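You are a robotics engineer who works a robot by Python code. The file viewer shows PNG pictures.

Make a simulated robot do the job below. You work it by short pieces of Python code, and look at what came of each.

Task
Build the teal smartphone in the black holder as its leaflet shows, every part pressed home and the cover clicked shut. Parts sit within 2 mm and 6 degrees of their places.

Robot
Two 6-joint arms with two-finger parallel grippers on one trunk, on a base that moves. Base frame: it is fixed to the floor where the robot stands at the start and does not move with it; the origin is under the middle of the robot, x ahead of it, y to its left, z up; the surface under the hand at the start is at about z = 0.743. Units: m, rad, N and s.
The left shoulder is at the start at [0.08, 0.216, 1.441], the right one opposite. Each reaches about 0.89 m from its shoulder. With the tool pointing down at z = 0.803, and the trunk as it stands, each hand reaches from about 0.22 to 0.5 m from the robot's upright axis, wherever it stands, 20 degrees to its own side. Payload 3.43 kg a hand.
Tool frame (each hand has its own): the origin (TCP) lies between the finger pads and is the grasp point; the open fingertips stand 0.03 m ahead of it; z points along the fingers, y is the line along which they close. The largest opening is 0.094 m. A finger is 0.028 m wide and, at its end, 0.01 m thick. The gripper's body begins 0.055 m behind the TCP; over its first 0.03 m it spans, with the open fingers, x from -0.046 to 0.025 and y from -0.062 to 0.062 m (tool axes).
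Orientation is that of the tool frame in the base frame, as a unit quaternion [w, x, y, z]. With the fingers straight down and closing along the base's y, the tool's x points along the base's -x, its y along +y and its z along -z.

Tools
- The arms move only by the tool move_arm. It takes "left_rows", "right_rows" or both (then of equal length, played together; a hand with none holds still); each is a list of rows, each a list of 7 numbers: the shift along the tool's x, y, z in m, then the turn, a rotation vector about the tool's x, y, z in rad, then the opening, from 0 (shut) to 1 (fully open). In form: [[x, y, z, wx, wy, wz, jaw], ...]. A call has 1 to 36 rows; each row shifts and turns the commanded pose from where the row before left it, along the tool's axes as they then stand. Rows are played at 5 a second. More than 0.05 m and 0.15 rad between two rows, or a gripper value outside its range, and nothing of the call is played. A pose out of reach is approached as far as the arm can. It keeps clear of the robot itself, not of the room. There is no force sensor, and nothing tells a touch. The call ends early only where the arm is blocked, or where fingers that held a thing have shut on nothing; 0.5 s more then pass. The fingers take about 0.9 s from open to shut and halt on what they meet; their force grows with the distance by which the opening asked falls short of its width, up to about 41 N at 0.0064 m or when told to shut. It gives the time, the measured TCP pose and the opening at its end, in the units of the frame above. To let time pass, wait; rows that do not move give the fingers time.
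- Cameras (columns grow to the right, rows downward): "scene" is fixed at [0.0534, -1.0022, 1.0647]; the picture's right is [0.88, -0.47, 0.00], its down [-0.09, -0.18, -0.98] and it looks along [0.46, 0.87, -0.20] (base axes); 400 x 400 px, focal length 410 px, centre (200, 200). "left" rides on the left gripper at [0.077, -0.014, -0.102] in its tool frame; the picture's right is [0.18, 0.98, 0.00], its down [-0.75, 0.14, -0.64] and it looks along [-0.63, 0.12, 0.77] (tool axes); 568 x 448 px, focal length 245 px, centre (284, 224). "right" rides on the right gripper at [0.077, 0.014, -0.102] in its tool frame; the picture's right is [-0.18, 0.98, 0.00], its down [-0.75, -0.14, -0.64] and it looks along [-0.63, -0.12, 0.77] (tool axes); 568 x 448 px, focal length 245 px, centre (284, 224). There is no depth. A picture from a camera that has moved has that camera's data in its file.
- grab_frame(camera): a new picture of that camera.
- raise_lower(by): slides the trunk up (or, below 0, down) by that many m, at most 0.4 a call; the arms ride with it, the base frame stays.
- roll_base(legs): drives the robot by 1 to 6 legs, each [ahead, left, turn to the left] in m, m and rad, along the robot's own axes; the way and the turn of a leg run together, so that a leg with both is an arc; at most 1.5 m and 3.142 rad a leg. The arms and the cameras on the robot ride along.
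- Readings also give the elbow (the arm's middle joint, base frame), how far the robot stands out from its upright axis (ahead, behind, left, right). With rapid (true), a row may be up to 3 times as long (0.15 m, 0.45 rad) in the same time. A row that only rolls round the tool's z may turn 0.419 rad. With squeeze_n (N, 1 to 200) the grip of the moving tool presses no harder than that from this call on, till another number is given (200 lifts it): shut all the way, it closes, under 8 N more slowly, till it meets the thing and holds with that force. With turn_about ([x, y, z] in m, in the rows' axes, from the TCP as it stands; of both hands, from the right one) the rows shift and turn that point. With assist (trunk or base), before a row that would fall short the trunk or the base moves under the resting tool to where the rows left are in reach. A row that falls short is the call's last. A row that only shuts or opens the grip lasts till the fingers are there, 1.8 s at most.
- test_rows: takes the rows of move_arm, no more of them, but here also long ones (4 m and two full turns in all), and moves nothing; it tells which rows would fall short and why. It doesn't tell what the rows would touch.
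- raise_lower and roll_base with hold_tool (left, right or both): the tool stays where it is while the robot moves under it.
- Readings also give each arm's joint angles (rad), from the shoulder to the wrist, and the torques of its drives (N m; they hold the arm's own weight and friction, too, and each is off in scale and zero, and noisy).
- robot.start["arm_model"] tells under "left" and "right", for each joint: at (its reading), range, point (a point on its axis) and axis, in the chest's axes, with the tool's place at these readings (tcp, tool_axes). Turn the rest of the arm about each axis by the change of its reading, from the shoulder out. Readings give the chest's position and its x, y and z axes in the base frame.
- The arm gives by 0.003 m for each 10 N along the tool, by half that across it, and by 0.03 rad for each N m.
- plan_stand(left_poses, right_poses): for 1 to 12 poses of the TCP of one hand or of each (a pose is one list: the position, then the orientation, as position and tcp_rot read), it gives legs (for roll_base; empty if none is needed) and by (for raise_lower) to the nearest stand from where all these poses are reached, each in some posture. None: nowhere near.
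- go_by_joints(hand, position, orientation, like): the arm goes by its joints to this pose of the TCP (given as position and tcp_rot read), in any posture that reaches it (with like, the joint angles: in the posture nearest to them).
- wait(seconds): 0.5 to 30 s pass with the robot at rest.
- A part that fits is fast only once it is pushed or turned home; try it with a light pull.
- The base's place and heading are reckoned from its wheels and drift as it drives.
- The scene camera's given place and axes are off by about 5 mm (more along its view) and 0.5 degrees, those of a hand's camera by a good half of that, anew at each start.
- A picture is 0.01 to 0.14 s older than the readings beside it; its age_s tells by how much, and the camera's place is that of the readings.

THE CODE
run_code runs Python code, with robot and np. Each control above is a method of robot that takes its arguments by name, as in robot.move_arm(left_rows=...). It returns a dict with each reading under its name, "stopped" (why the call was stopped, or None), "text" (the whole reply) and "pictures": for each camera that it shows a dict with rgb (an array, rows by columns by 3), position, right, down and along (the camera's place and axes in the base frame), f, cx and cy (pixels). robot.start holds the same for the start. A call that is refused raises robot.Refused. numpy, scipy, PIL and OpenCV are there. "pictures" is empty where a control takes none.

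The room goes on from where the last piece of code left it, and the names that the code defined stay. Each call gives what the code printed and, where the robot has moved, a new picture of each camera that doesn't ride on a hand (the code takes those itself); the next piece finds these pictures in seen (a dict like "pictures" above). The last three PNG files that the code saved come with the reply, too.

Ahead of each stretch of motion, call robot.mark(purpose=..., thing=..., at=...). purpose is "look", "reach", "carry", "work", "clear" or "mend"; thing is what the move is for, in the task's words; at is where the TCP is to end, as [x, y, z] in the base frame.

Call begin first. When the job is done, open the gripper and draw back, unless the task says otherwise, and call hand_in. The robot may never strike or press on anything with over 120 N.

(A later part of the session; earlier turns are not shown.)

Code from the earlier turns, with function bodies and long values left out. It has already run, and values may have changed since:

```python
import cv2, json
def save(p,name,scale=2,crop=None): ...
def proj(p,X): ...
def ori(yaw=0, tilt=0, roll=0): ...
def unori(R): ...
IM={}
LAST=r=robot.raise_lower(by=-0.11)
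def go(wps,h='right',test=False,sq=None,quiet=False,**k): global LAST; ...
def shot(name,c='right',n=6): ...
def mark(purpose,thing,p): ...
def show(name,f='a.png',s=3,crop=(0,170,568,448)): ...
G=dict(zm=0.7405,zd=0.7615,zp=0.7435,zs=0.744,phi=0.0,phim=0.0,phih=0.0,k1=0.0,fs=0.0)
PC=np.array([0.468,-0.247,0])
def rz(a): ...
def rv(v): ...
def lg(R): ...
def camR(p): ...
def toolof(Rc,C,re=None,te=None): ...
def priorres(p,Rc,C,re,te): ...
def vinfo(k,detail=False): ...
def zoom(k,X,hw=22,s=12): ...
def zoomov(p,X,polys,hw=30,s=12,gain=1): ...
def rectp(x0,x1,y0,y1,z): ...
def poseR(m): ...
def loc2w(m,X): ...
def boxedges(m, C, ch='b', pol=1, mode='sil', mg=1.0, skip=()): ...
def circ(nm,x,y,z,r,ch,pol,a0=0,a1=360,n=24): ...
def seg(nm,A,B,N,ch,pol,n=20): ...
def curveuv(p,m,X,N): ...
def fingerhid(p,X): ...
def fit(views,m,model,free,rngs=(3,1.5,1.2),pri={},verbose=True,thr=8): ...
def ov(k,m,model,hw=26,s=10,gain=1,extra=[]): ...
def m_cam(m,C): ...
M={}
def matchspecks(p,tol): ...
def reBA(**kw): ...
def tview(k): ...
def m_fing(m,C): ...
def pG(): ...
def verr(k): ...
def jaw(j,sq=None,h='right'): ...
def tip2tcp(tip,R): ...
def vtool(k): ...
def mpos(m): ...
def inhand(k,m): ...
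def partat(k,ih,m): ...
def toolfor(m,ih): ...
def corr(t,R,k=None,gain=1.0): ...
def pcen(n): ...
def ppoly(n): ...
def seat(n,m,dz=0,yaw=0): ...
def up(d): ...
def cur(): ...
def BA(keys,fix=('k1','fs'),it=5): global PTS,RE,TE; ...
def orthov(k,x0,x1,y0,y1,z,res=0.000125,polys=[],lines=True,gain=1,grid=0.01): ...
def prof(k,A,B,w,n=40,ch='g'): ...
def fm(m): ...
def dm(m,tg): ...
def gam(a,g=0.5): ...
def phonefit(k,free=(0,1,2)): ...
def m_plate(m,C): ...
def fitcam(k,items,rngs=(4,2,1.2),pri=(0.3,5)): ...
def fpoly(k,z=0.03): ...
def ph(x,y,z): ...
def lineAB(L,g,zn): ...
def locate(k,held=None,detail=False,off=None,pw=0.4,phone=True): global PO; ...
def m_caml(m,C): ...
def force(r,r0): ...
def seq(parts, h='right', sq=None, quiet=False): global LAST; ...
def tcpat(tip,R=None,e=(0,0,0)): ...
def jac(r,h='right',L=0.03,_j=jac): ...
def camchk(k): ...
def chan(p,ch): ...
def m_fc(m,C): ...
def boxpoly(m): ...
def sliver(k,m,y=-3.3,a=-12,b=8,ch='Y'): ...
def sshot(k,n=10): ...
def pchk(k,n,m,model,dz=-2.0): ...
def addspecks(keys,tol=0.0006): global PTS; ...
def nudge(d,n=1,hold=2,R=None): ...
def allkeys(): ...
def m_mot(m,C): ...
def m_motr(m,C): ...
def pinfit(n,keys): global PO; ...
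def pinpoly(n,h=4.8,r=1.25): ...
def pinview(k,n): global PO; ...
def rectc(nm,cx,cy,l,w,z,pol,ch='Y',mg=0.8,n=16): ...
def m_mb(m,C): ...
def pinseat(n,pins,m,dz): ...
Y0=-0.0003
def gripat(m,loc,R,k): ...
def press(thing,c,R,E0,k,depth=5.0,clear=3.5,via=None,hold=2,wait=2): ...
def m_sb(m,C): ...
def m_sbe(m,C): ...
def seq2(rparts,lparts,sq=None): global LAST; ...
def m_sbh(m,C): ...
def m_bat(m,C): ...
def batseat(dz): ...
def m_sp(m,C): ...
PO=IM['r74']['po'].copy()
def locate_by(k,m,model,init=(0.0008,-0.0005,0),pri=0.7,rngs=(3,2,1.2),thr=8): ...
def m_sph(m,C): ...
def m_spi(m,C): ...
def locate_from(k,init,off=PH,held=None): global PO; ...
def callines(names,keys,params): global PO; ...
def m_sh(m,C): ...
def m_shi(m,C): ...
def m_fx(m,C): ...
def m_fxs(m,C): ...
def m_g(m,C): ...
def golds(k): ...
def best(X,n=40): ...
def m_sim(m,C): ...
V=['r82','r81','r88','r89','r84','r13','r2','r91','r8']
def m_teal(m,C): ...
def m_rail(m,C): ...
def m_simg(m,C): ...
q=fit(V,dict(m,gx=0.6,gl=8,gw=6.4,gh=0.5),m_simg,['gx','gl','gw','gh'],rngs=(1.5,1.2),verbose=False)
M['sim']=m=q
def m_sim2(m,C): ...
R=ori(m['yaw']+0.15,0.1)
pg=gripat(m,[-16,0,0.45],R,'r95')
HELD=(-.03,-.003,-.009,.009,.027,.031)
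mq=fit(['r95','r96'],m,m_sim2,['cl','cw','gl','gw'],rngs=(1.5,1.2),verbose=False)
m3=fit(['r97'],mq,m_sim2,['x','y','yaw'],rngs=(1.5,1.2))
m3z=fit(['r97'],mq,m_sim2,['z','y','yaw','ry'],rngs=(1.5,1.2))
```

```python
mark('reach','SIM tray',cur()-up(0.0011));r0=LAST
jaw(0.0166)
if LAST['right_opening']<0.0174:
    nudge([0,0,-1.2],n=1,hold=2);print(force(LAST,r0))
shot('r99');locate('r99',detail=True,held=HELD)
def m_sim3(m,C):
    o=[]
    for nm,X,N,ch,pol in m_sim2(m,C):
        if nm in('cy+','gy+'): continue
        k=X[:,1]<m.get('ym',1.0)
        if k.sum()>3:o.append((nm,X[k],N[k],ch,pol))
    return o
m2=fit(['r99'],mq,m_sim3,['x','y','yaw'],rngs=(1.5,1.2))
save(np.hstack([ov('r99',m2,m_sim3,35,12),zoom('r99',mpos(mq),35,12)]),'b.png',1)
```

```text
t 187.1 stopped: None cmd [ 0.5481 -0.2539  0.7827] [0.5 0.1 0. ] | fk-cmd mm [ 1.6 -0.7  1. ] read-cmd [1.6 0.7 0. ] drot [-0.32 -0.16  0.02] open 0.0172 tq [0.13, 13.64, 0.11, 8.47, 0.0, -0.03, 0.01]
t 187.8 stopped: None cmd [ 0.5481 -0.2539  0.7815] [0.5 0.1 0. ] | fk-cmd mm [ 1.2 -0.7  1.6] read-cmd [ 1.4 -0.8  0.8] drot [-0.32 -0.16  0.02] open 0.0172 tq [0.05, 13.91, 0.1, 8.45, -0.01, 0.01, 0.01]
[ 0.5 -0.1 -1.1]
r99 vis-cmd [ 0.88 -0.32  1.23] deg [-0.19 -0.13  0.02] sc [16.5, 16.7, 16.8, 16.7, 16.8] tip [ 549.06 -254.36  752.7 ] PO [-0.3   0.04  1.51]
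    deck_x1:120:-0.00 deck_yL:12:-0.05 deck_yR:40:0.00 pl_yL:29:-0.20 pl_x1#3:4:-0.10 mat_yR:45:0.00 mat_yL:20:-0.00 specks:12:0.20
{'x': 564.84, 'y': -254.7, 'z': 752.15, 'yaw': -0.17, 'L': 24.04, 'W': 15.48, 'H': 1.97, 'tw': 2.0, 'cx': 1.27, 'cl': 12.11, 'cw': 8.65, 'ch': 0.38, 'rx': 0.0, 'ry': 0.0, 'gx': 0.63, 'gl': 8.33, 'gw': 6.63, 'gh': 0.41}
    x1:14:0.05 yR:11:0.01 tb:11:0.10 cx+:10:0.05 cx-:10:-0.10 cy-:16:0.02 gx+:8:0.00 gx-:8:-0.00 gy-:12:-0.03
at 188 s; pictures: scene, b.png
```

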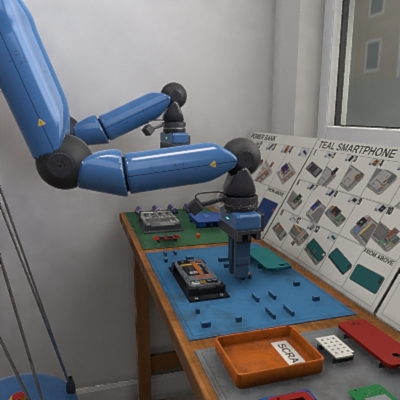

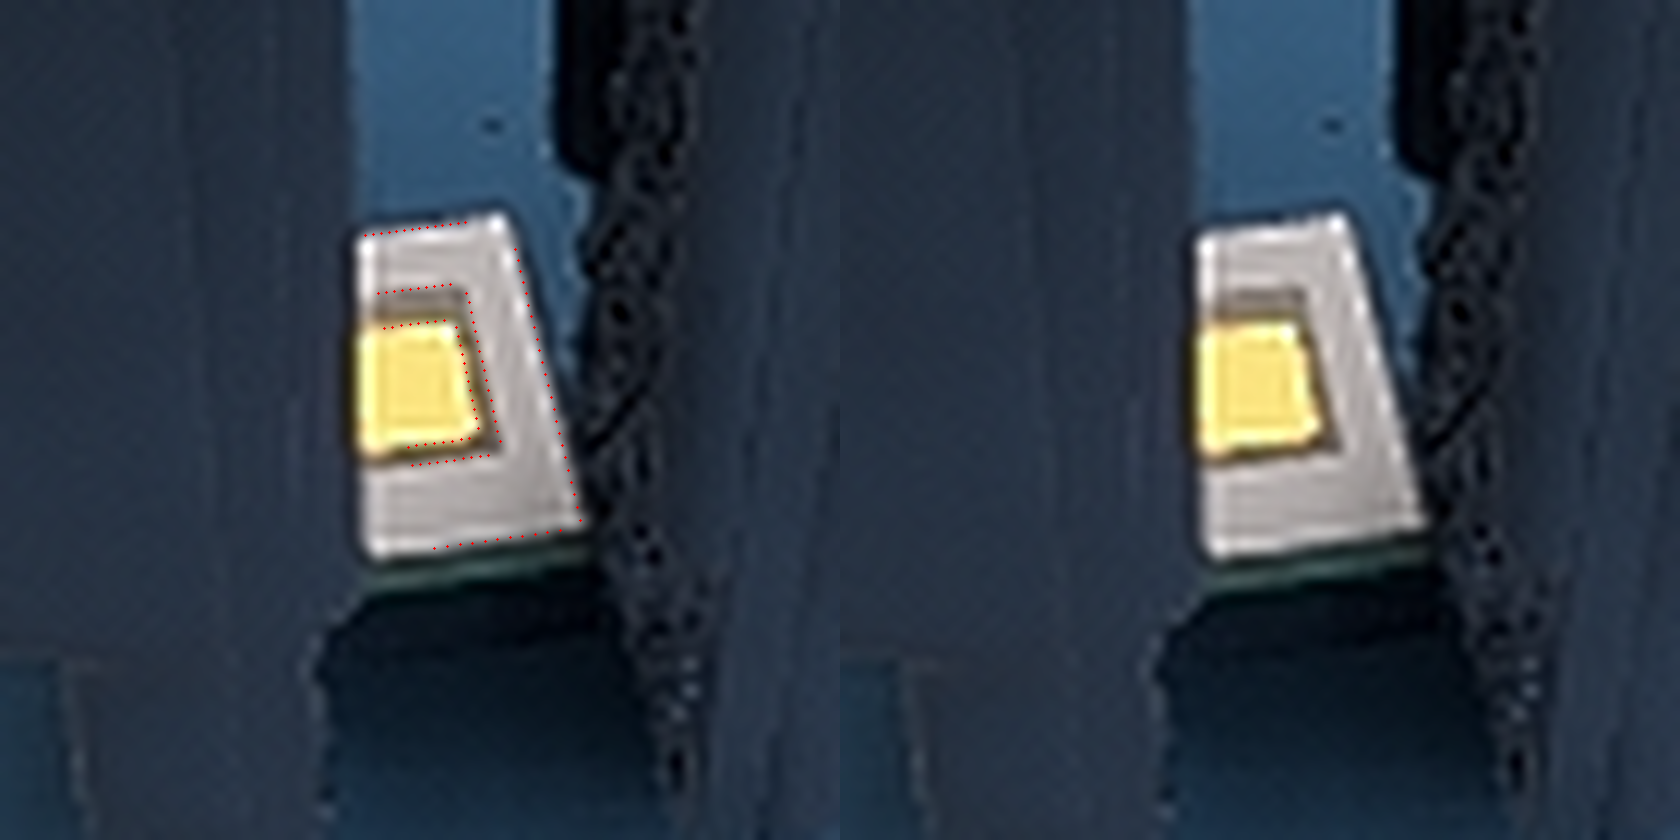

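```python
jaw(0,sq=5);print(force(LAST,r0))
shot('r100');locate('r100',detail=True,held=HELD);mq['ym']=0
m3=fit(['r100'],mq,m_sim3,['x','y','yaw'],rngs=(1.5,1.2));IH=inhand('r100',m3)
m3z=fit(['r100'],mq,m_sim3,['z','y','yaw','ry'],rngs=(1.5,1.2));inhand('r100',m3z)
save(np.hstack([ov('r100',mq,m_sim3,35,12),zoom('r100',mpos(mq),35,12)]),'b.png',1)
```

```text
t 189.2 stopped: None cmd [ 0.5481 -0.2539  0.7815] [0.5 0.1 0. ] | fk-cmd mm [ 1.5 -0.7  1.7] read-cmd [ 1.8 -1.   0.8] drot [-0.32 -0.16  0.02] open 0.0157 tq [-0.02, 13.54, 0.09, 8.08, 0.04, 0.1, 0.01]
[ 0.1 -0.2  0.3]
r100 vis-cmd [ 1.21 -0.42  1.24] deg [-0.16 -0.08  0.03] sc [9.2, 20.5, 20.5, 20.5, 20.5] tip [ 549.36 -254.45  752.71] PO [-0.28 -0.    1.98]
    deck_x1:120:-0.00 deck_yL:12:0.00 deck_yR:40:0.00 pl_yL:29:0.00 pl_x1#3:4:-0.00 mat_yR:44:0.00 mat_yL:20:-0.00 specks:13:0.13
{'x': 564.21, 'y': -254.48, 'z': 752.15, 'yaw': 0.56, 'L': 24.04, 'W': 15.48, 'H': 1.97, 'tw': 2.0, 'cx': 1.27, 'cl': 12.11, 'cw': 8.65, 'ch': 0.38, 'rx': 0.0, 'ry': 0.0, 'gx': 0.63, 'gl': 8.33, 'gw': 6.63, 'gh': 0.41, 'ym': 0.0}
    yR:9:0.20 tb:6:0.03 cy-:14:-0.06 gy-:11:-0.02
inhand mm [-14.84  -0.18  30.6 ] ypr [-0.01  0.18  0.16]
{'x': 564.86, 'y': -252.99, 'z': 760.92, 'yaw': 2.53, 'L': 24.04, 'W': 15.48, 'H': 1.97, 'tw': 2.0, 'cx': 1.27, 'cl': 12.11, 'cw': 8.65, 'ch': 0.38, 'rx': 0.0, 'ry': -1.37, 'gx': 0.63, 'gl': 8.33, 'gw': 6.63, 'gh': 0.41, 'ym': 0.0}
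    yR:22:0.02 tb:7:-0.05 cx+:8:-0.03 cy-:13:-0.11 gy-:10:0.10
inhand mm [-15.53   1.28  21.83] ypr [ 1.96 -1.2   0.17]
at 189 s; pictures: scene, b.png
```

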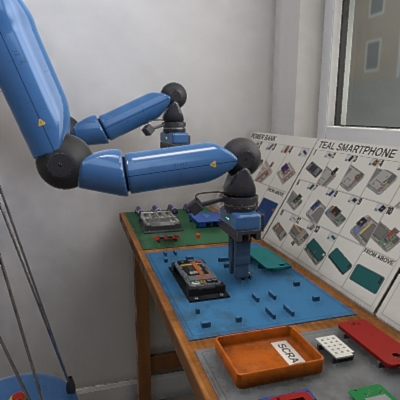

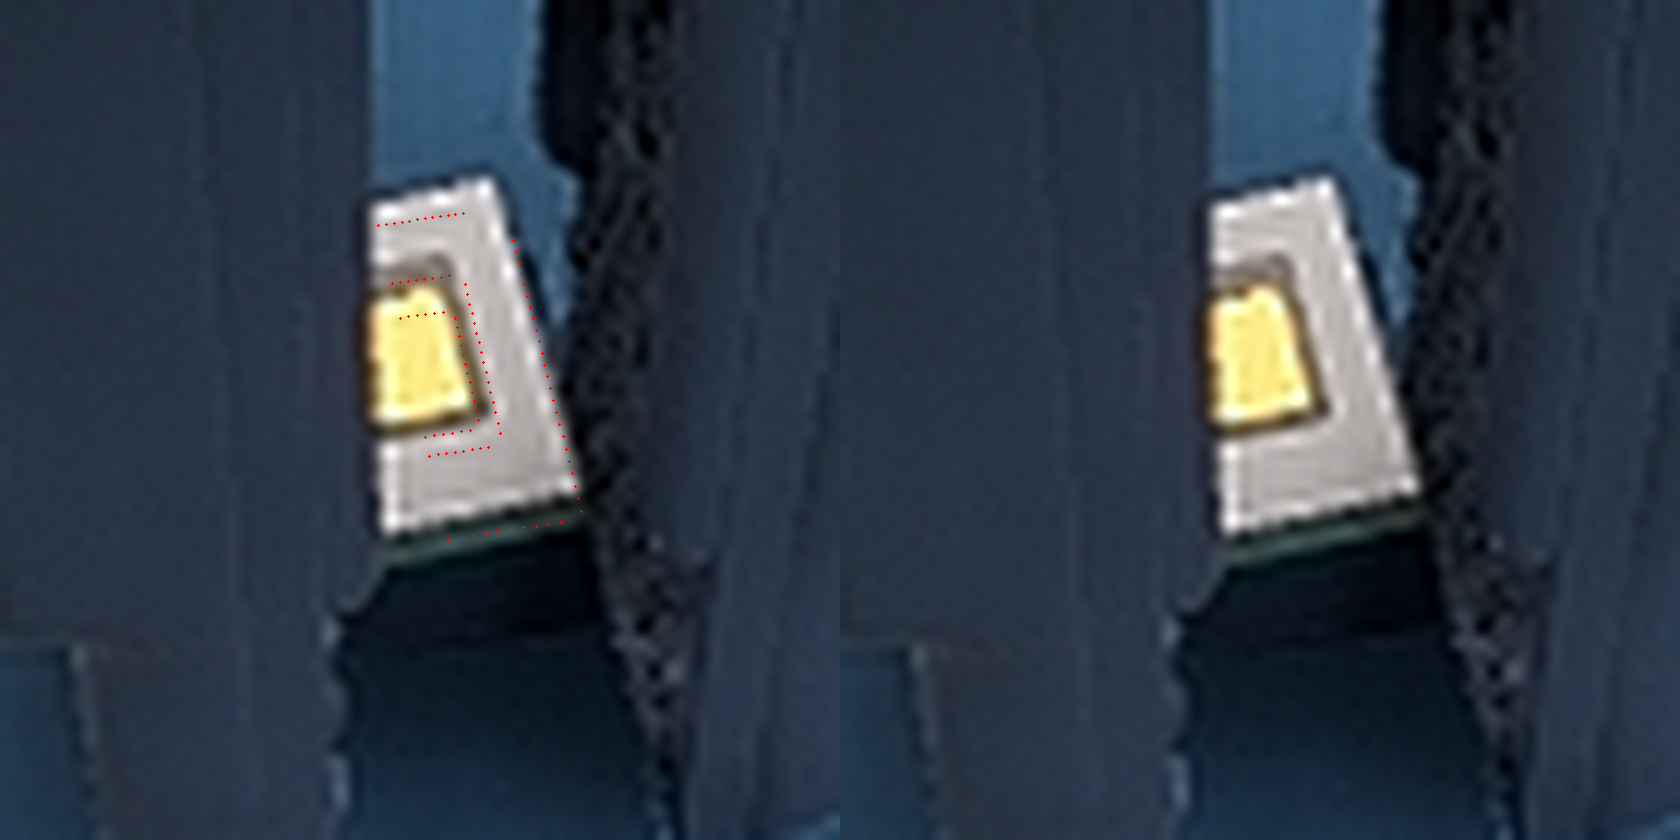

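```python
t,Rt=vtool('r100');yc=((t+Rt@[-0.0155,Y0,0.03])*1e3)[1];yw=unori(Rt)[0];print(yc,yw)
def m_sim4(m,C):
    H=m['H'];L=m['L']/2;W=m['W']/2;xb=-L+m['tw'];c0_,c1=m['cx']-m['cl']/2,m['cx']+m['cl']/2;g0,g1=m['gx']-m['gl']/2,m['gx']+m['gl']/2;zc=H+m['ch'];zg=H+m['gh'];cw=m['cw']/2;gw=m['gw']/2
    return (seg('x1',[L,-W+1,H],[L,-1.8,H],[1,0,0],'Y',-1,12)+seg('yR',[xb+2,-W,H],[L-1,-W,H],[0,-1,0],'Y',-1,30)+seg('tb',[xb,-W+1.2,H],[xb,1.2,H],[-1,0,0],'Y',-1,16)
     +seg('c1',[c1,-cw+0.8,zc],[c1,-0.8,zc],[1,0,0],'Y',1,6)+seg('c0',[c0_,-cw+0.8,zc],[c0_,0.6,zc],[-1,0,0],'Y',1,8)+seg('cR',[c0_+1,-cw,zc],[c1-1,-cw,zc],[0,-1,0],'Y',1,14)
     +seg('g1',[g1,-gw+0.6,zg],[g1,-0.3,zg],[1,0,0],'Y',-1,5)+seg('g0',[g0,-gw+0.6,zg],[g0,0.6,zg],[-1,0,0],'Y',-1,6)+seg('gR',[g0+0.8,-gw,zg],[g1-0.8,-gw,zg],[0,-1,0],'Y',-1,10))
def F(k,m0,free,**kw):
    q=fit([k] if isinstance(k,str) else k,m0,m_sim4,free,verbose=False,**kw);print(k,free,fm(q));return q
for k in('r97','r98','r99'): F(k,mq,['y','z','yaw','rx','ry'],rngs=(1.2,1.0));F(k,mq,['z','rx','ry'],rngs=(1.2,1.0))
a=F('r100',dict(mq,y=yc,yaw=yw,z=754.3,rx=-5),['z','rx','ry'],rngs=(1.2,1.0,1.0))
b=F('r100',a,['y','z','yaw','rx','ry'],rngs=(1.0,1.0));c=F('r100',a,['x','z','rx','ry'],rngs=(1.0,1.0));d=F('r100',dict(mq,x=566.5,y=yc,yaw=2.5),['x','y','yaw'],rngs=(1.2,1.0,1.0))
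for q in(a,b,d): fit(['r100'],q,m_sim4,['z'],rngs=(1.0,))
save(np.hstack([ov('r100',b,m_sim4,25,16),gam(zoom('r100',mpos(b),25,16))]),'b.png',1)
save(np.hstack([gam(zoom('r99',mpos(b),25,16)),gam(zoom('r100',mpos(b),25,16))]),'a.png',1)
```

```text
-254.59405125118957 0.566721730937651
r97 ['y', 'z', 'yaw', 'rx', 'ry'] x=564.86 y=-254.88 z=751.95 yaw=0.33 ry=-0.24 rx=-1.97
r97 ['z', 'rx', 'ry'] x=564.86 y=-254.71 z=752.16 yaw=0.39 ry=-0.65 rx=1.41
r98 ['y', 'z', 'yaw', 'rx', 'ry'] x=564.86 y=-254.82 z=752.08 yaw=0.42 ry=-0.39 rx=-0.33
r98 ['z', 'rx', 'ry'] x=564.86 y=-254.71 z=752.21 yaw=0.39 ry=-0.64 rx=1.72
r99 ['y', 'z', 'yaw', 'rx', 'ry'] x=564.86 y=-254.73 z=752.10 yaw=0.21 ry=-0.36 rx=0.03
r99 ['z', 'rx', 'ry'] x=564.86 y=-254.71 z=752.11 yaw=0.39 ry=-0.38 rx=0.46
r100 ['z', 'rx', 'ry'] x=564.86 y=-254.59 z=753.85 yaw=0.57 ry=0.38 rx=-11.25
r100 ['y', 'z', 'yaw', 'rx', 'ry'] x=564.86 y=-254.39 z=753.99 yaw=1.33 ry=-0.04 rx=-6.74
r100 ['x', 'z', 'rx', 'ry'] x=565.82 y=-254.59 z=752.71 yaw=0.57 ry=-0.84 rx=-7.77
r100 ['x', 'y', 'yaw'] x=566.33 y=-254.48 z=752.15 yaw=1.23 ry=0.00 rx=0.00
{'x': 564.86, 'y': -254.59, 'z': 753.83, 'yaw': 0.57, 'L': 24.04, 'W': 15.48, 'H': 1.97, 'tw': 2.0, 'cx': 1.27, 'cl': 12.11, 'cw': 8.65, 'ch': 0.38, 'rx': -11.25, 'ry': 0.38, 'gx': 0.63, 'gl': 8.33, 'gw': 6.63, 'gh': 0.41, 'ym': 0.0}
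    x1:12:-0.04 yR:16:-0.10 tb:16:0.14 c1:6:0.01 c0:8:-0.11 cR:14:-0.10 g1:5:0.11 g0:6:-0.06 gR:10:0.00
{'x': 564.86, 'y': -254.39, 'z': 753.99, 'yaw': 1.33, 'L': 24.04, 'W': 15.48, 'H': 1.97, 'tw': 2.0, 'cx': 1.27, 'cl': 12.11, 'cw': 8.65, 'ch': 0.38, 'rx': -6.74, 'ry': -0.04, 'gx': 0.63, 'gl': 8.33, 'gw': 6.63, 'gh': 0.41, 'ym': 0.0}
    x1:12:-0.00 yR:16:0.05 tb:16:0.05 c1:6:-0.05 c0:8:-0.15 cR:14:-0.00 g1:5:-0.00 g0:6:-0.05 gR:10:-0.00
{'x': 566.33, 'y': -254.48, 'z': 752.18, 'yaw': 1.23, 'L': 24.04, 'W': 15.48, 'H': 1.97, 'tw': 2.0, 'cx': 1.27, 'cl': 12.11, 'cw': 8.65, 'ch': 0.38, 'rx': 0.0, 'ry': 0.0, 'gx': 0.63, 'gl': 8.33, 'gw': 6.63, 'gh': 0.41, 'ym': 0.0}
    x1:12:0.47 yR:16:0.19 tb:16:0.18 c1:6:0.17 c0:8:0.08 cR:14:-0.11 g1:5:0.07 g0:6:0.18 gR:10:-0.11
at 189 s; pictures: b.png, a.png
```

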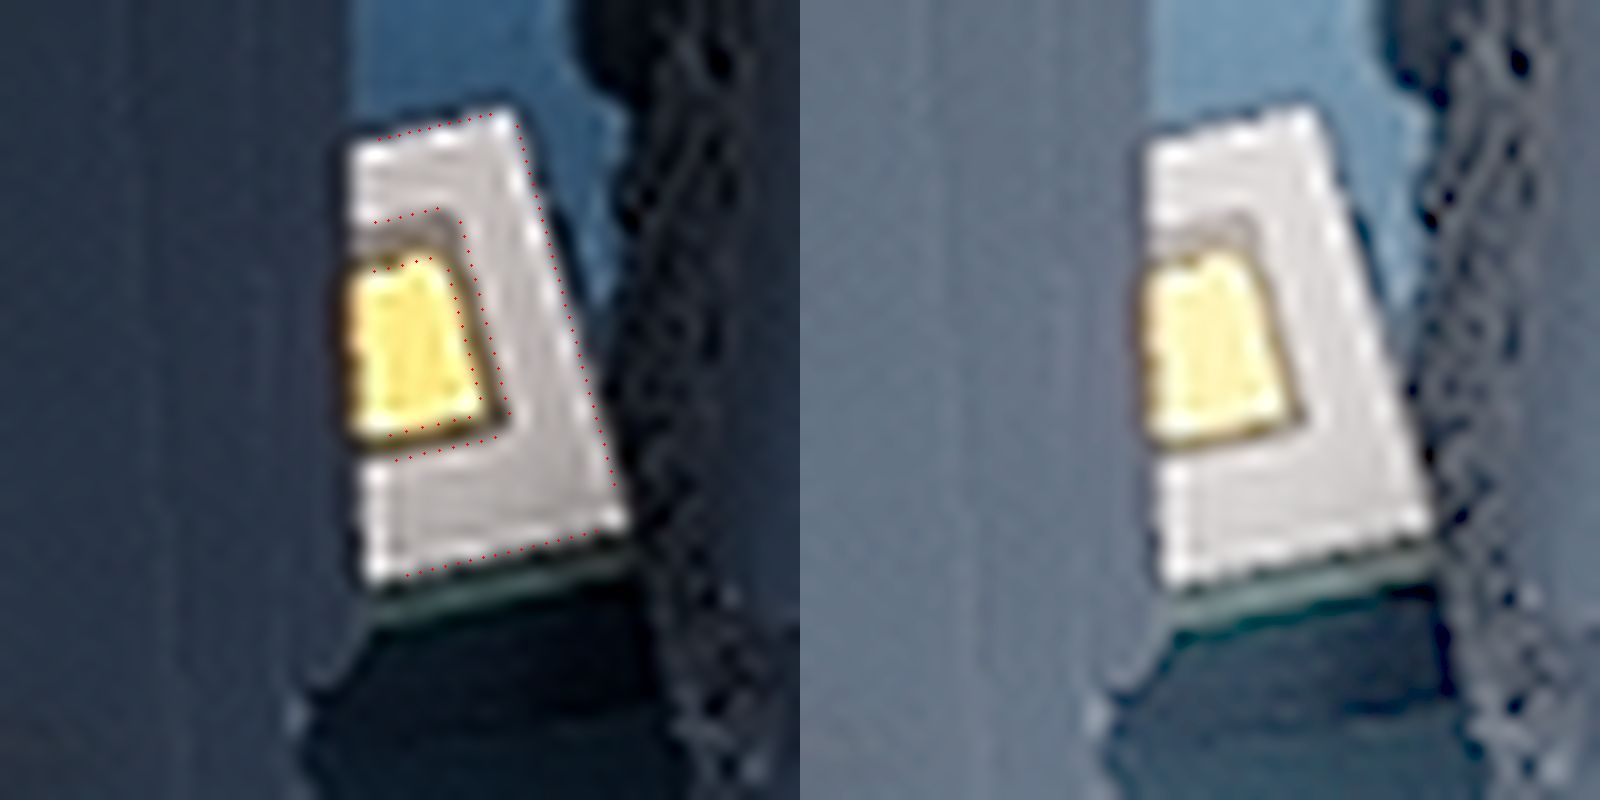

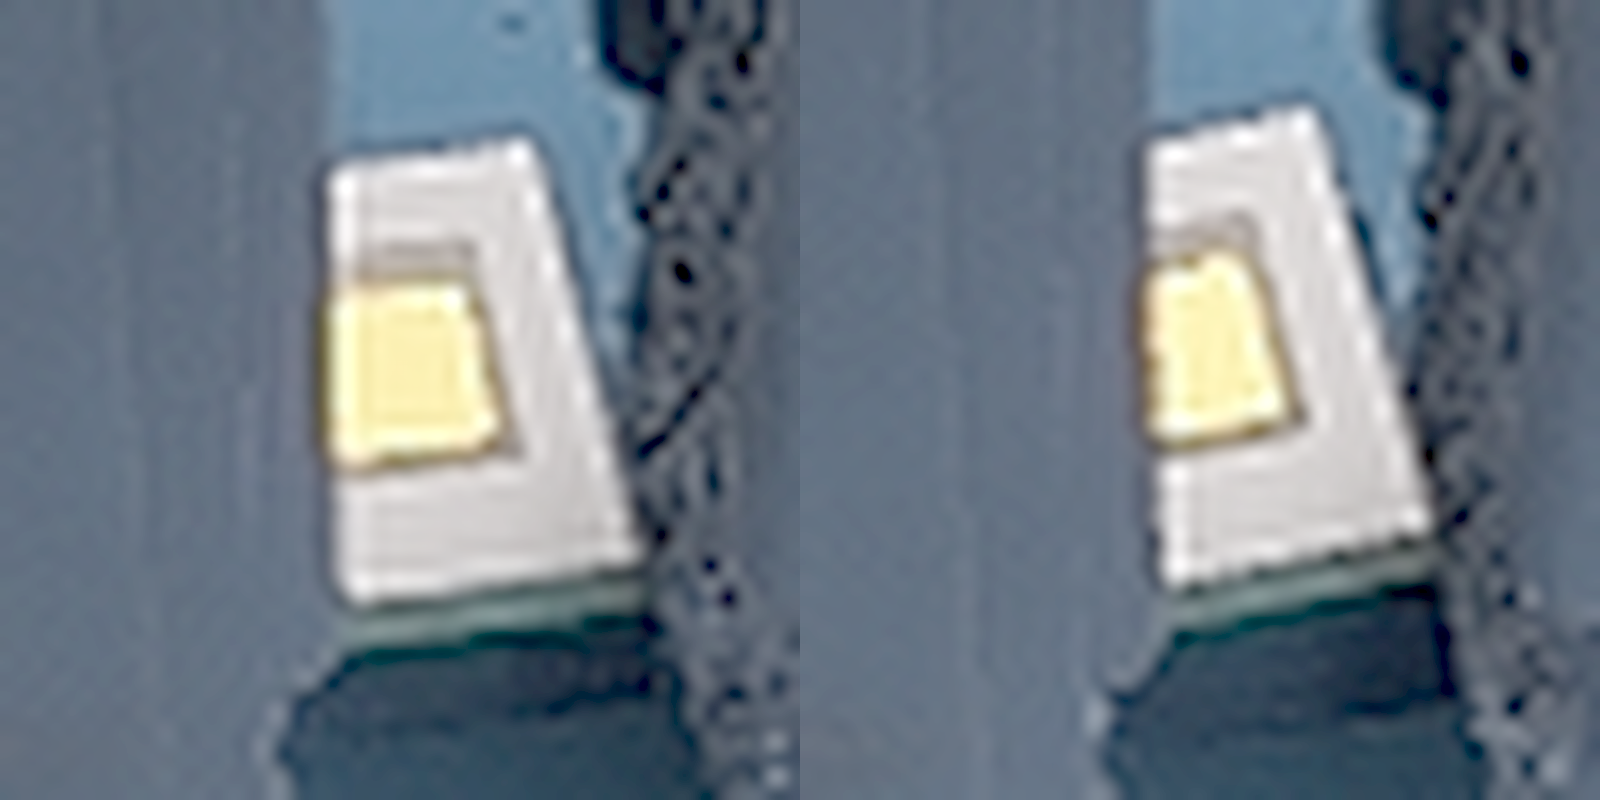

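```python
c0=cur();mark('mend','SIM tray',c0+[-0.005,0,0.001])
seq([([(c0+[-0.001,0,0.0016],None,None)],dict(n=1)),([(c0+[-0.0050,0,0.0013],None,None)],dict(n=2)),2])
shot('r101');locate('r101',detail=True,held=HELD)
IHa=inhand('r100',a);q=partat('r101',IHa,a);print(fm(q));F('r101',q,['z','rx','ry'],rngs=(1.2,1.0,1.0));F('r101',q,['x','z','rx','ry'],rngs=(1.2,1.0,1.0))
save(np.hstack([ov('r101',q,m_sim4,25,16),gam(zoom('r101',mpos(q),25,16))]),'b.png',1)
```

```text
t 190.3 stopped: None cmd [ 0.5431 -0.2539  0.7828] [0.5 0.1 0. ] | fk-cmd mm [-0.  -1.5  0.1] read-cmd [ 0.7 -1.   0.1] drot [-0.32 -0.16  0.02] open 0.0158 tq [-0.2, 13.04, 0.17, 8.72, -0.02, 0.06, 0.02]
r101 vis-cmd [ 0.36 -1.02  0.32] deg [-0.17 -0.11  0.  ] sc [16.8, 20.2, 11.7, 20.3, 20.7] tip [ 543.53 -255.05  753.09] PO [-0.25  0.04  1.71]
    deck_x1:120:-0.00 deck_yL:19:-0.00 deck_yR:47:0.00 pl_yL:37:-0.10 pl_yR:30:0.10 pl_x1#3:4:-0.15 mat_yR:46:0.10 mat_yL:20:-0.00 nt_yR:4:0.10 specks:12:0.15
inhand mm [-15.49  -0.3   28.91] ypr [  0.     0.56 -11.09]
x=559.02 y=-255.20 z=754.24 yaw=0.54 ry=0.35 rx=-11.27
r101 ['z', 'rx', 'ry'] x=559.02 y=-255.20 z=754.23 yaw=0.54 ry=0.30 rx=-11.34
r101 ['x', 'z', 'rx', 'ry'] x=559.89 y=-255.20 z=753.21 yaw=0.54 ry=-0.82 rx=-8.03
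at 190 s; pictures: scene, b.png
```

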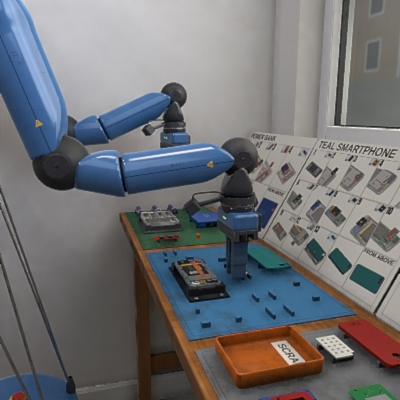

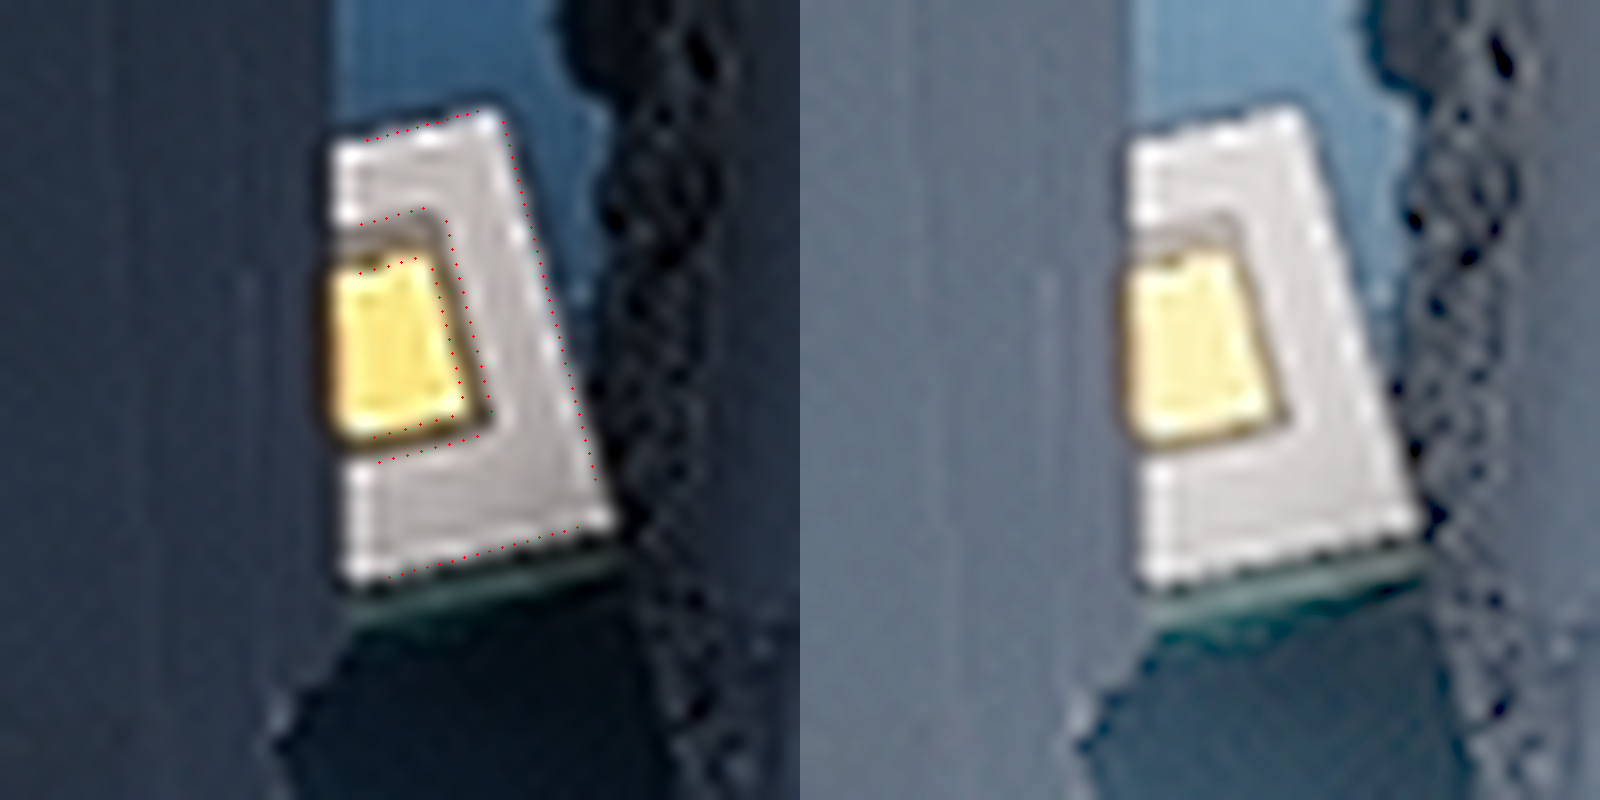

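```python
c0=cur()
seq([([(c0+[0.0006,0.0002,-0.0002],None,None)],dict(n=1)),1,([(None,None,0.022)],dict(n=1))],sq=20)
shot('r102');locate('r102',detail=True,held=HELD)
q=dict(mq,x=560.2,y=-255);m2=fit(['r102'],q,m_sim2,['x','y','yaw'],rngs=(2,1.5,1.2))
save(np.hstack([ov('r102',m2,m_sim2,30,14),gam(zoom('r102',mpos(q),30,14))]),'b.png',1)
```

```text
t 191.8 stopped: None cmd [ 0.5437 -0.2537  0.7826] [0.5 0.1 0. ] | fk-cmd mm [ 0.2 -1.2  0.5] read-cmd [ 1.4 -1.  -0.4] drot [-0.23  0.08 -0.09] open 0.022 tq [-0.13, 12.97, 0.12, 8.47, -0.02, -0.01, 0.01]
r102 vis-cmd [ 0.26 -1.13  0.52] deg [-0.17 -0.06 -0.  ] sc [16.2, 20.1, 20.1, 20.1, 20.1] tip [ 544.   -254.96  753.08] PO [-0.31  0.06  1.36]
    deck_x1:120:-0.00 deck_yL:19:0.00 deck_yR:46:0.00 pl_yL:36:-0.10 pl_yR:29:0.00 pl_x1#3:4:-0.10 mat_yR:44:0.00 mat_yL:20:-0.00 nt_yR:4:0.00 specks:12:0.18
{'x': 559.95, 'y': -254.0, 'z': 752.15, 'yaw': 1.77, 'L': 24.04, 'W': 15.48, 'H': 1.97, 'tw': 2.0, 'cx': 1.27, 'cl': 12.11, 'cw': 8.65, 'ch': 0.38, 'rx': 0.0, 'ry': 0.0, 'gx': 0.63, 'gl': 8.33, 'gw': 6.63, 'gh': 0.41, 'ym': 0.0}
    x1:21:0.10 yR:24:0.17 tb:19:0.18 cx+:16:0.06 cy+:10:0.05 cx-:16:-0.02 cy-:16:-0.09 gx+:12:0.01 gy+:12:0.11 gx-:12:0.04 gy-:12:-0.10
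at 192 s; pictures: scene, b.png
```

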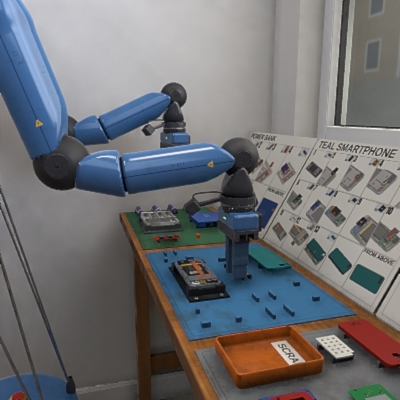

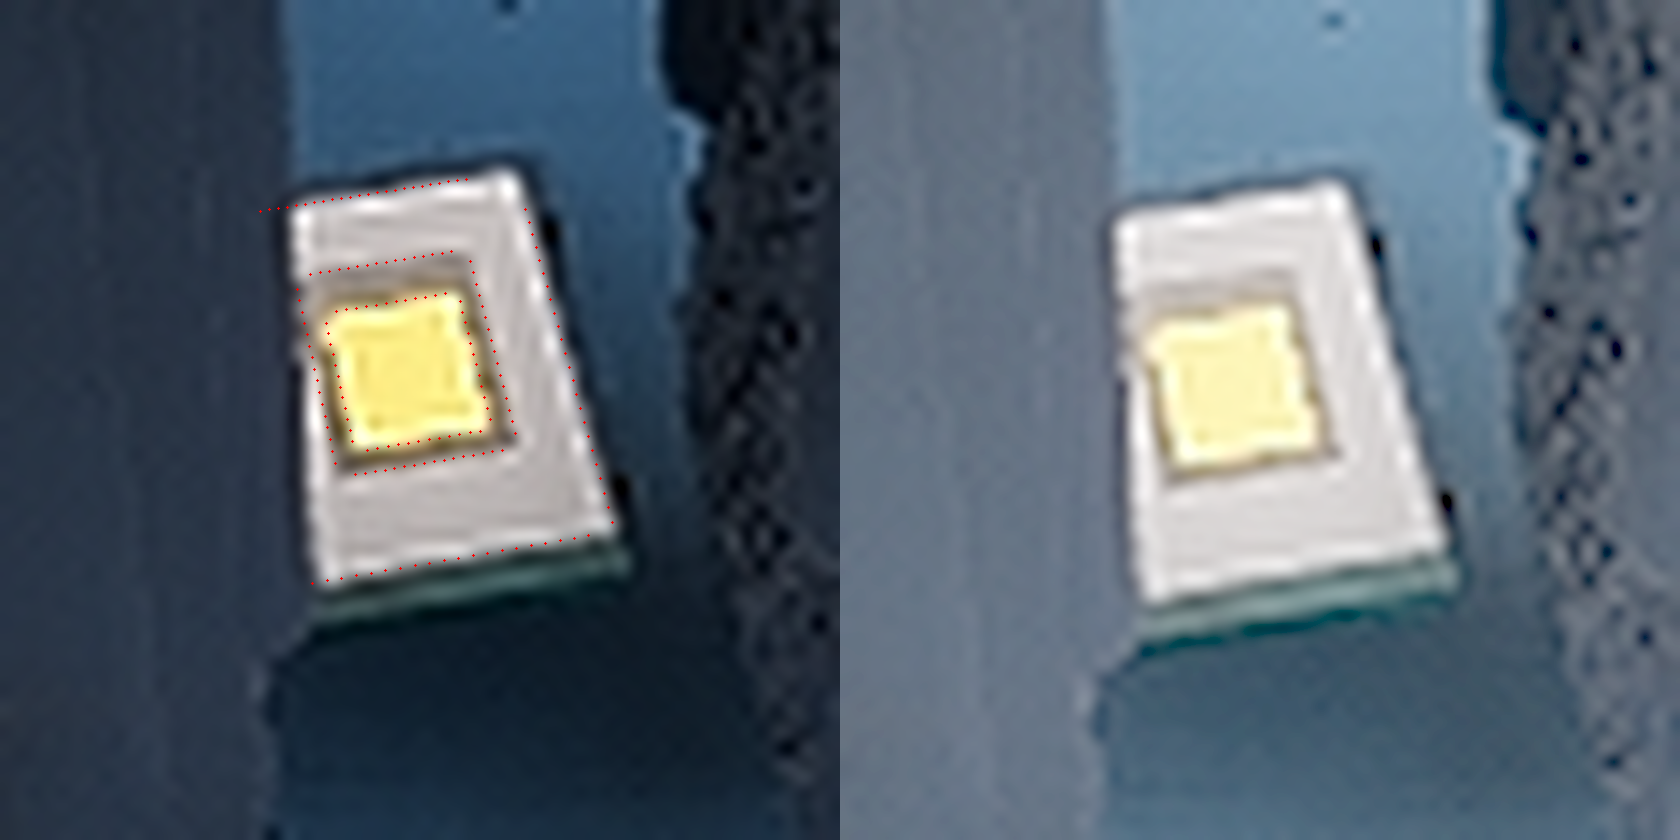

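```python
R=ori(m2['yaw']-0.1,0.0);pg=gripat(m2,[-20.2,0,-1.8],R,'r102');mark('reach','SIM tray',pg);c0=cur()
seq([([(pg*[1,1,0]+[-0.0004,0,c0[2]],R,None)],dict(n=2)),([(pg,R,None)],dict(n=1)),3])
shot('r103');locate('r103',detail=True,held=HELD);m2b=fit(['r103'],m2,m_sim2,['x','y','yaw'],rngs=(1.5,1.2));inhand('r103',m2b)
```

```text
t 193.3 stopped: None cmd [ 0.5395 -0.2531  0.7798] [ 1.7 -0.   0. ] | fk-cmd mm [ 0.4 -0.4  0.4] read-cmd [ 1.1 -0.2 -1.6] drot [-0.21 -0.14 -0.3 ] open 0.022 tq [0.01, 13.56, 0.03, 8.58, 0.0, -0.11, 0.0]
r103 vis-cmd [ 0.31 -0.26  0.43] deg [-0.18 -0.11 -0.27] sc [17.4, 17.4, 17.4, 17.4, 17.4] tip [ 539.83 -253.45  750.27] PO [-0.29  0.03  1.61]
    deck_x1:120:-0.00 deck_yL:25:-0.00 deck_yR:49:0.00 pl_yL:43:-0.00 pl_x1#3:4:0.05 mat_yR:41:0.00 mat_yL:19:-0.00 nt_yR:4:-0.05 specks:9:0.15
{'x': 559.95, 'y': -253.96, 'z': 752.15, 'yaw': 1.7, 'L': 24.04, 'W': 15.48, 'H': 1.97, 'tw': 2.0, 'cx': 1.27, 'cl': 12.11, 'cw': 8.65, 'ch': 0.38, 'rx': 0.0, 'ry': 0.0, 'gx': 0.63, 'gl': 8.33, 'gw': 6.63, 'gh': 0.41, 'ym': 0.0}
    x1:24:0.10 yR:24:0.19 tb:20:0.10 cx+:16:0.05 cy+:16:0.01 cx-:16:0.00 cy-:16:-0.10 gx+:12:-0.10 gy+:12:0.10 gx-:12:-0.05 gy-:12:-0.05
inhand mm [-20.11  -1.    28.16] ypr [0.3  0.1  0.18]
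at 193 s; pictures: scene
```

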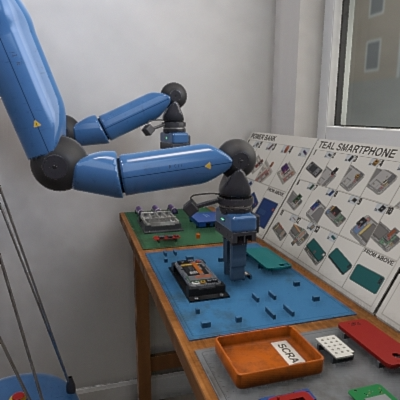

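```python
seq([([(cur()+[0,-0.0006,0],None,None)],dict(n=1)),2,([(None,None,0)],dict(n=1))],sq=2.5)
HELD=(-.034,-.007,-.009,.009,.025,.029)
shot('r104');locate('r104',detail=True,held=HELD)
m3=F('r104',m2b,['x','y','yaw'],rngs=(1.5,1.2));inhand('r104',m3);F('r104',m2b,['y','z','yaw','rx','ry'],rngs=(1.5,1.2,1.0))
save(np.hstack([ov('r104',m2b,m_sim4,25,16),gam(zoom('r104',mpos(m2b),25,16))]),'b.png',1)
```

```text
t 194.8 stopped: None cmd [ 0.5395 -0.2537  0.7798] [ 1.7 -0.   0. ] | fk-cmd mm [ 0.3 -1.5  0.9] read-cmd [ 0.6 -1.3 -0.5] drot [-0.1  -0.13  0.27] open 0.0159 tq [0.13, 13.53, 0.06, 8.53, -0.01, 0.08, 0.0]
r104 vis-cmd [ 0.47 -0.76  0.87] deg [-0.19 -0.13  0.22] sc [10.5, 12.1, 15.4, 21.1, 21.0] tip [ 539.99 -254.55  750.71] PO [-0.3   0.05  1.57]
    deck_x1:120:-0.00 deck_yL:25:0.00 deck_yR:50:0.00 pl_yL:44:-0.10 pl_yR:28:0.05 pl_x1#3:3:-0.00 mat_yR:42:0.10 mat_yL:19:-0.00 nt_yR:4:0.05 specks:11:0.10
r104 ['x', 'y', 'yaw'] x=561.34 y=-254.47 z=752.15 yaw=0.26 ry=0.00 rx=0.00
inhand mm [-21.34  -0.63  28.6 ] ypr [-1.63  0.13  0.19]
r104 ['y', 'z', 'yaw', 'rx', 'ry'] x=559.95 y=-254.19 z=754.00 yaw=0.14 ry=0.18 rx=0.53
at 195 s; pictures: scene, b.png
```

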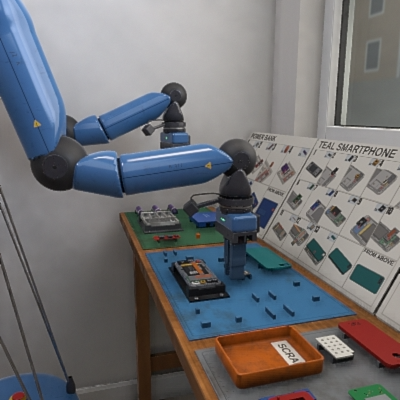

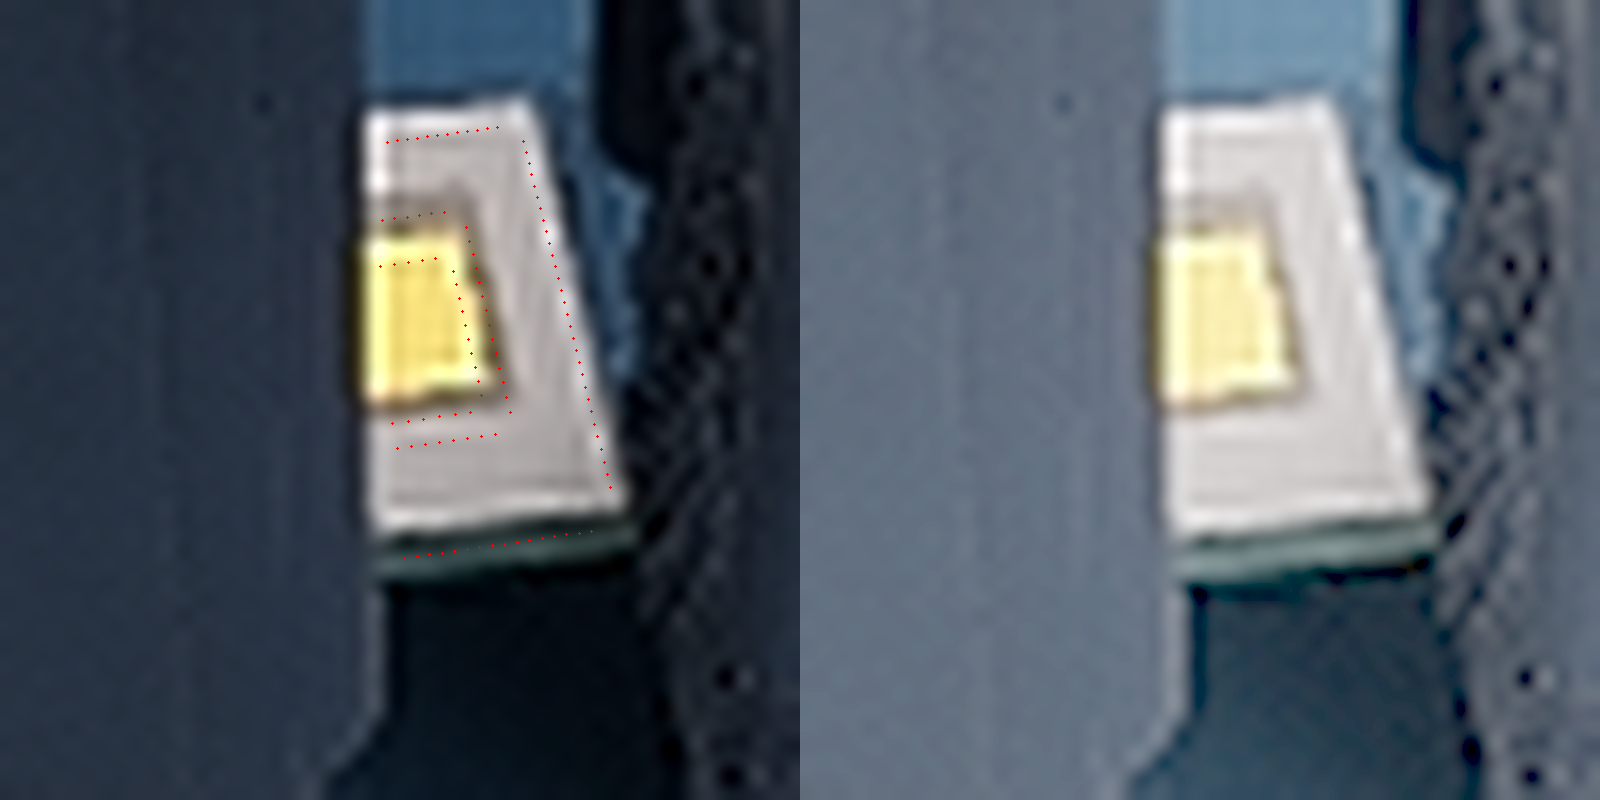

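```python
IH=inhand('r104',m3);mark('carry','SIM tray',tcpat([420,-278.3,761]))
nudge([0,0,4],n=2,hold=0)
shot('r105');locate('r105',detail=True,held=HELD)
q=partat('r105',IH,m3);print(fm(q));F('r105',q,['x','y','yaw'],rngs=(1.5,1.2));F('r105',q,['y','z','yaw','rx','ry'],rngs=(1.5,1.2,1.0))
u,v=proj(IM['r104'],mpos(m3)).astype(int);UV0=(u,v)
def crop(k,hw=25,s=11): u,v=UV0;return cv2.resize(IM[k]['rgb'][v-hw:v+hw,u-hw:u+hw][::-1,::-1],None,fx=s,fy=s,interpolation=cv2.INTER_NEAREST)
def cmp(k0,k1): save(np.hstack([crop(k0),crop(k1),np.clip(128+2*(crop(k1).astype(int)-crop(k0)),0,255).astype(np.uint8)]),'b.png',1)
cmp('r104','r105')
```

```text
inhand mm [-21.34  -0.63  28.6 ] ypr [-1.63  0.13  0.19]
t 195.7 stopped: None cmd [ 0.5395 -0.2537  0.7838] [ 1.7 -0.   0. ] | fk-cmd mm [ 1.6 -0.8  1.2] read-cmd [ 1.2 -1.   0.5] drot [-0.1  -0.13  0.27] open 0.0159 tq [-0.07, 13.19, 0.2, 8.46, -0.03, -0.15, 0.02]
r105 vis-cmd [ 1.2  -0.37  0.66] deg [-0.18 -0.16  0.22] sc [18.4, 18.3, 18.3, 18.3, 18.2] tip [ 540.74 -254.16  754.5 ] PO [-0.27  0.02  1.62]
    deck_x1:120:-0.00 deck_yL:24:0.05 deck_yR:49:0.00 pl_yL:43:-0.10 pl_yR:75:0.00 pl_x1#3:4:-0.00 mat_yR:46:0.00 mat_yL:22:-0.00 nt_yR:4:-0.05 specks:11:0.22
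x=562.09 y=-254.08 z=755.95 yaw=0.26 ry=-0.03 rx=0.01
r105 ['x', 'y', 'yaw'] x=562.09 y=-254.05 z=755.95 yaw=0.16 ry=-0.03 rx=0.01
r105 ['y', 'z', 'yaw', 'rx', 'ry'] x=562.09 y=-254.02 z=756.01 yaw=0.09 ry=-0.75 rx=0.51
at 196 s; pictures: scene, b.png
```

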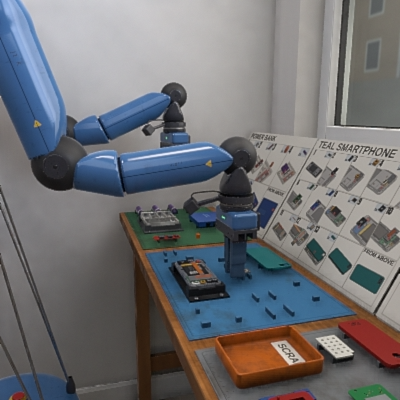

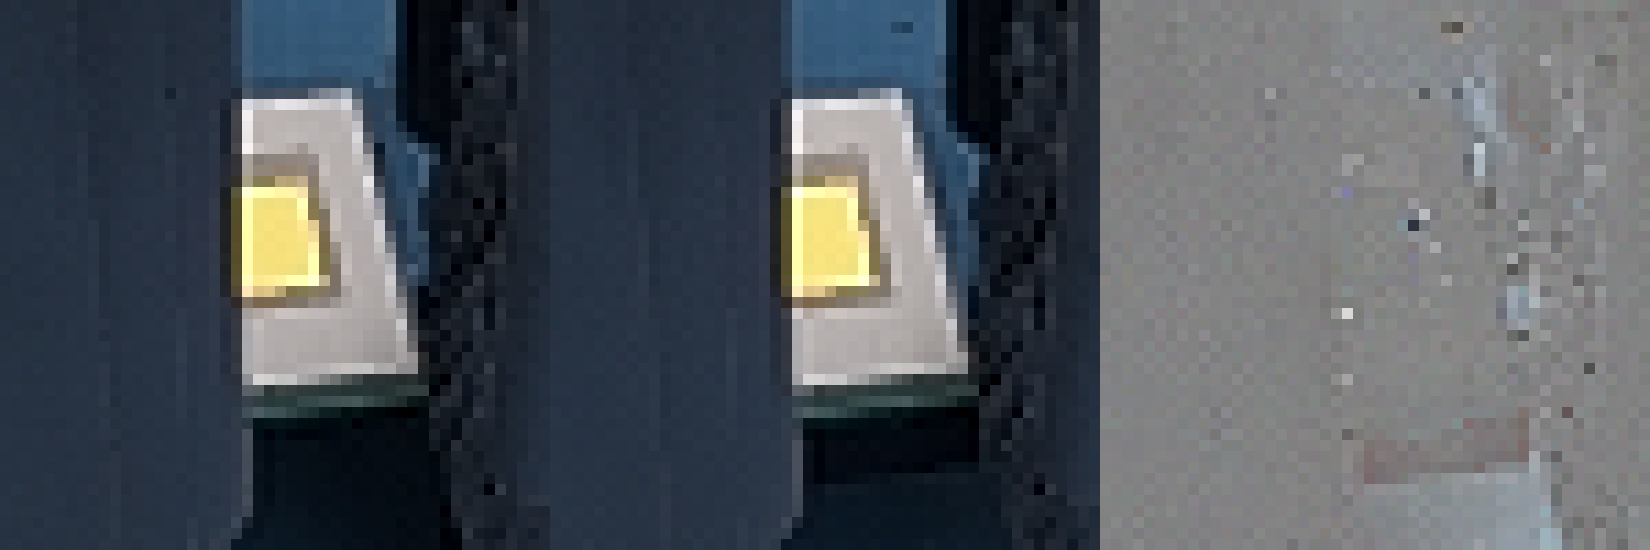

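```python
IH=inhand('r105',partat('r105',IH,m3))
def simtg(xn,ztop,ry=1.0,dy=0):
    # pose with the nose's top edge at phone x = xn, height ztop
    n=ph(xn*1e-3,(G['sim_yL']+G['sim_yR'])/2+dy*1e-3,ztop*1e-3)*1e3;q=dict(m3,x=0,y=0,z=0,yaw=np.degrees(G['phi']+PO[2]),ry=ry,rx=0)
    c=n-loc2w(q,[m3['L']/2,0,m3['H']])*1e3;return dict(q,x=c[0],y=c[1],z=c[2])
def nose(q):
    n=loc2w(q,[q['L']/2,0,q['H']]);a=(PC+rz(G['phi']+PO[2]).T@(n-PC-[PO[0],PO[1],0]))*1e3
    print('nose: x-edge %.2f  y-slot %.2f  top-deck %.2f  yaw %.2f ry %.2f rx %.2f'%(a[0]-G['deck_x0']*1e3,a[1]-(G['sim_yL']+G['sim_yR'])*500,a[2]-G['zd']*1e3,q['yaw']-np.degrees(G['phi']+PO[2]),q['ry'],q['rx']));return a
T1=simtg(433.0,766.6);p1,R=toolfor(T1,IH);print(p1,unori(R));E0=np.array([0.0006,-0.0004,0.0003]);p1=p1-E0;c0=cur()
go([(c0+[-0.012,-0.002,0.029],None,None),(p1+[0.015,0.003,0.021],R,None),(p1+up(0.006),R,None),(p1,R,None)],test=True)
seq([([(c0+[-0.012,-0.002,0.029],None,None),(p1+[0.012,0.003,0.021],R,None),(p1+up(0.007),R,None)],dict(v=0.022)),([(p1,R,None)],dict(n=2)),3]);LASTERR=E0.copy()
shot('r106');locate('r106',detail=True,held=HELD);q=partat('r106',IH,m3);nose(q);nose(F('r106',q,['y','z','yaw','rx','ry'],rngs=(1.5,1.2,1.0)))
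show('r106');cmp('r105','r106');save(gam(zoom('r106',loc2w(q,[12,0,0]),35,14)),'c.png',1)
```

```text
inhand mm [-21.34  -0.63  28.6 ] ypr [-1.63  0.13  0.19]
[ 0.4    -0.2787  0.7938] [ 2.075  -0.8792 -0.1635]
6 every row is in reach
t 198.5 stopped: None cmd [ 0.3994 -0.2783  0.7935] [ 2.1 -0.9 -0.2] | fk-cmd mm [ 0.6 -0.3  0.5] read-cmd [ 2.1 -1.3 -0.6] drot [-0.15  0.01 -0.36] open 0.0159 tq [-0.01, 5.79, 0.06, 8.64, 0.0, -0.02, 0.0]
r106 vis-cmd [ 1.05 -0.64  0.37] deg [-0.07 -0.05 -0.2 ] sc [9.2, 9.3, 9.4, 9.3] tip [ 400.02 -279.04  763.84] PO [-0.27 -0.    1.67]
    deck_yL:3:0.00 pl_x0:53:0.10 pl_yL:38:0.00 mat_x0:67:-0.10 mat_yR:15:0.00 mat_yL:13:0.20 specks:2:0.08
nose: x-edge -1.85  y-slot -0.36  top-deck 2.27  yaw -0.20 ry 0.95 rx -0.07
r106 ['y', 'z', 'yaw', 'rx', 'ry'] x=421.39 y=-278.99 z=765.04 yaw=-0.17 ry=-0.20 rx=-1.86
nose: x-edge -1.89  y-slot -0.41  top-deck 2.62  yaw -0.62 ry -0.20 rx -1.86
at 199 s; pictures: scene, a.png, b.png, c.png
```

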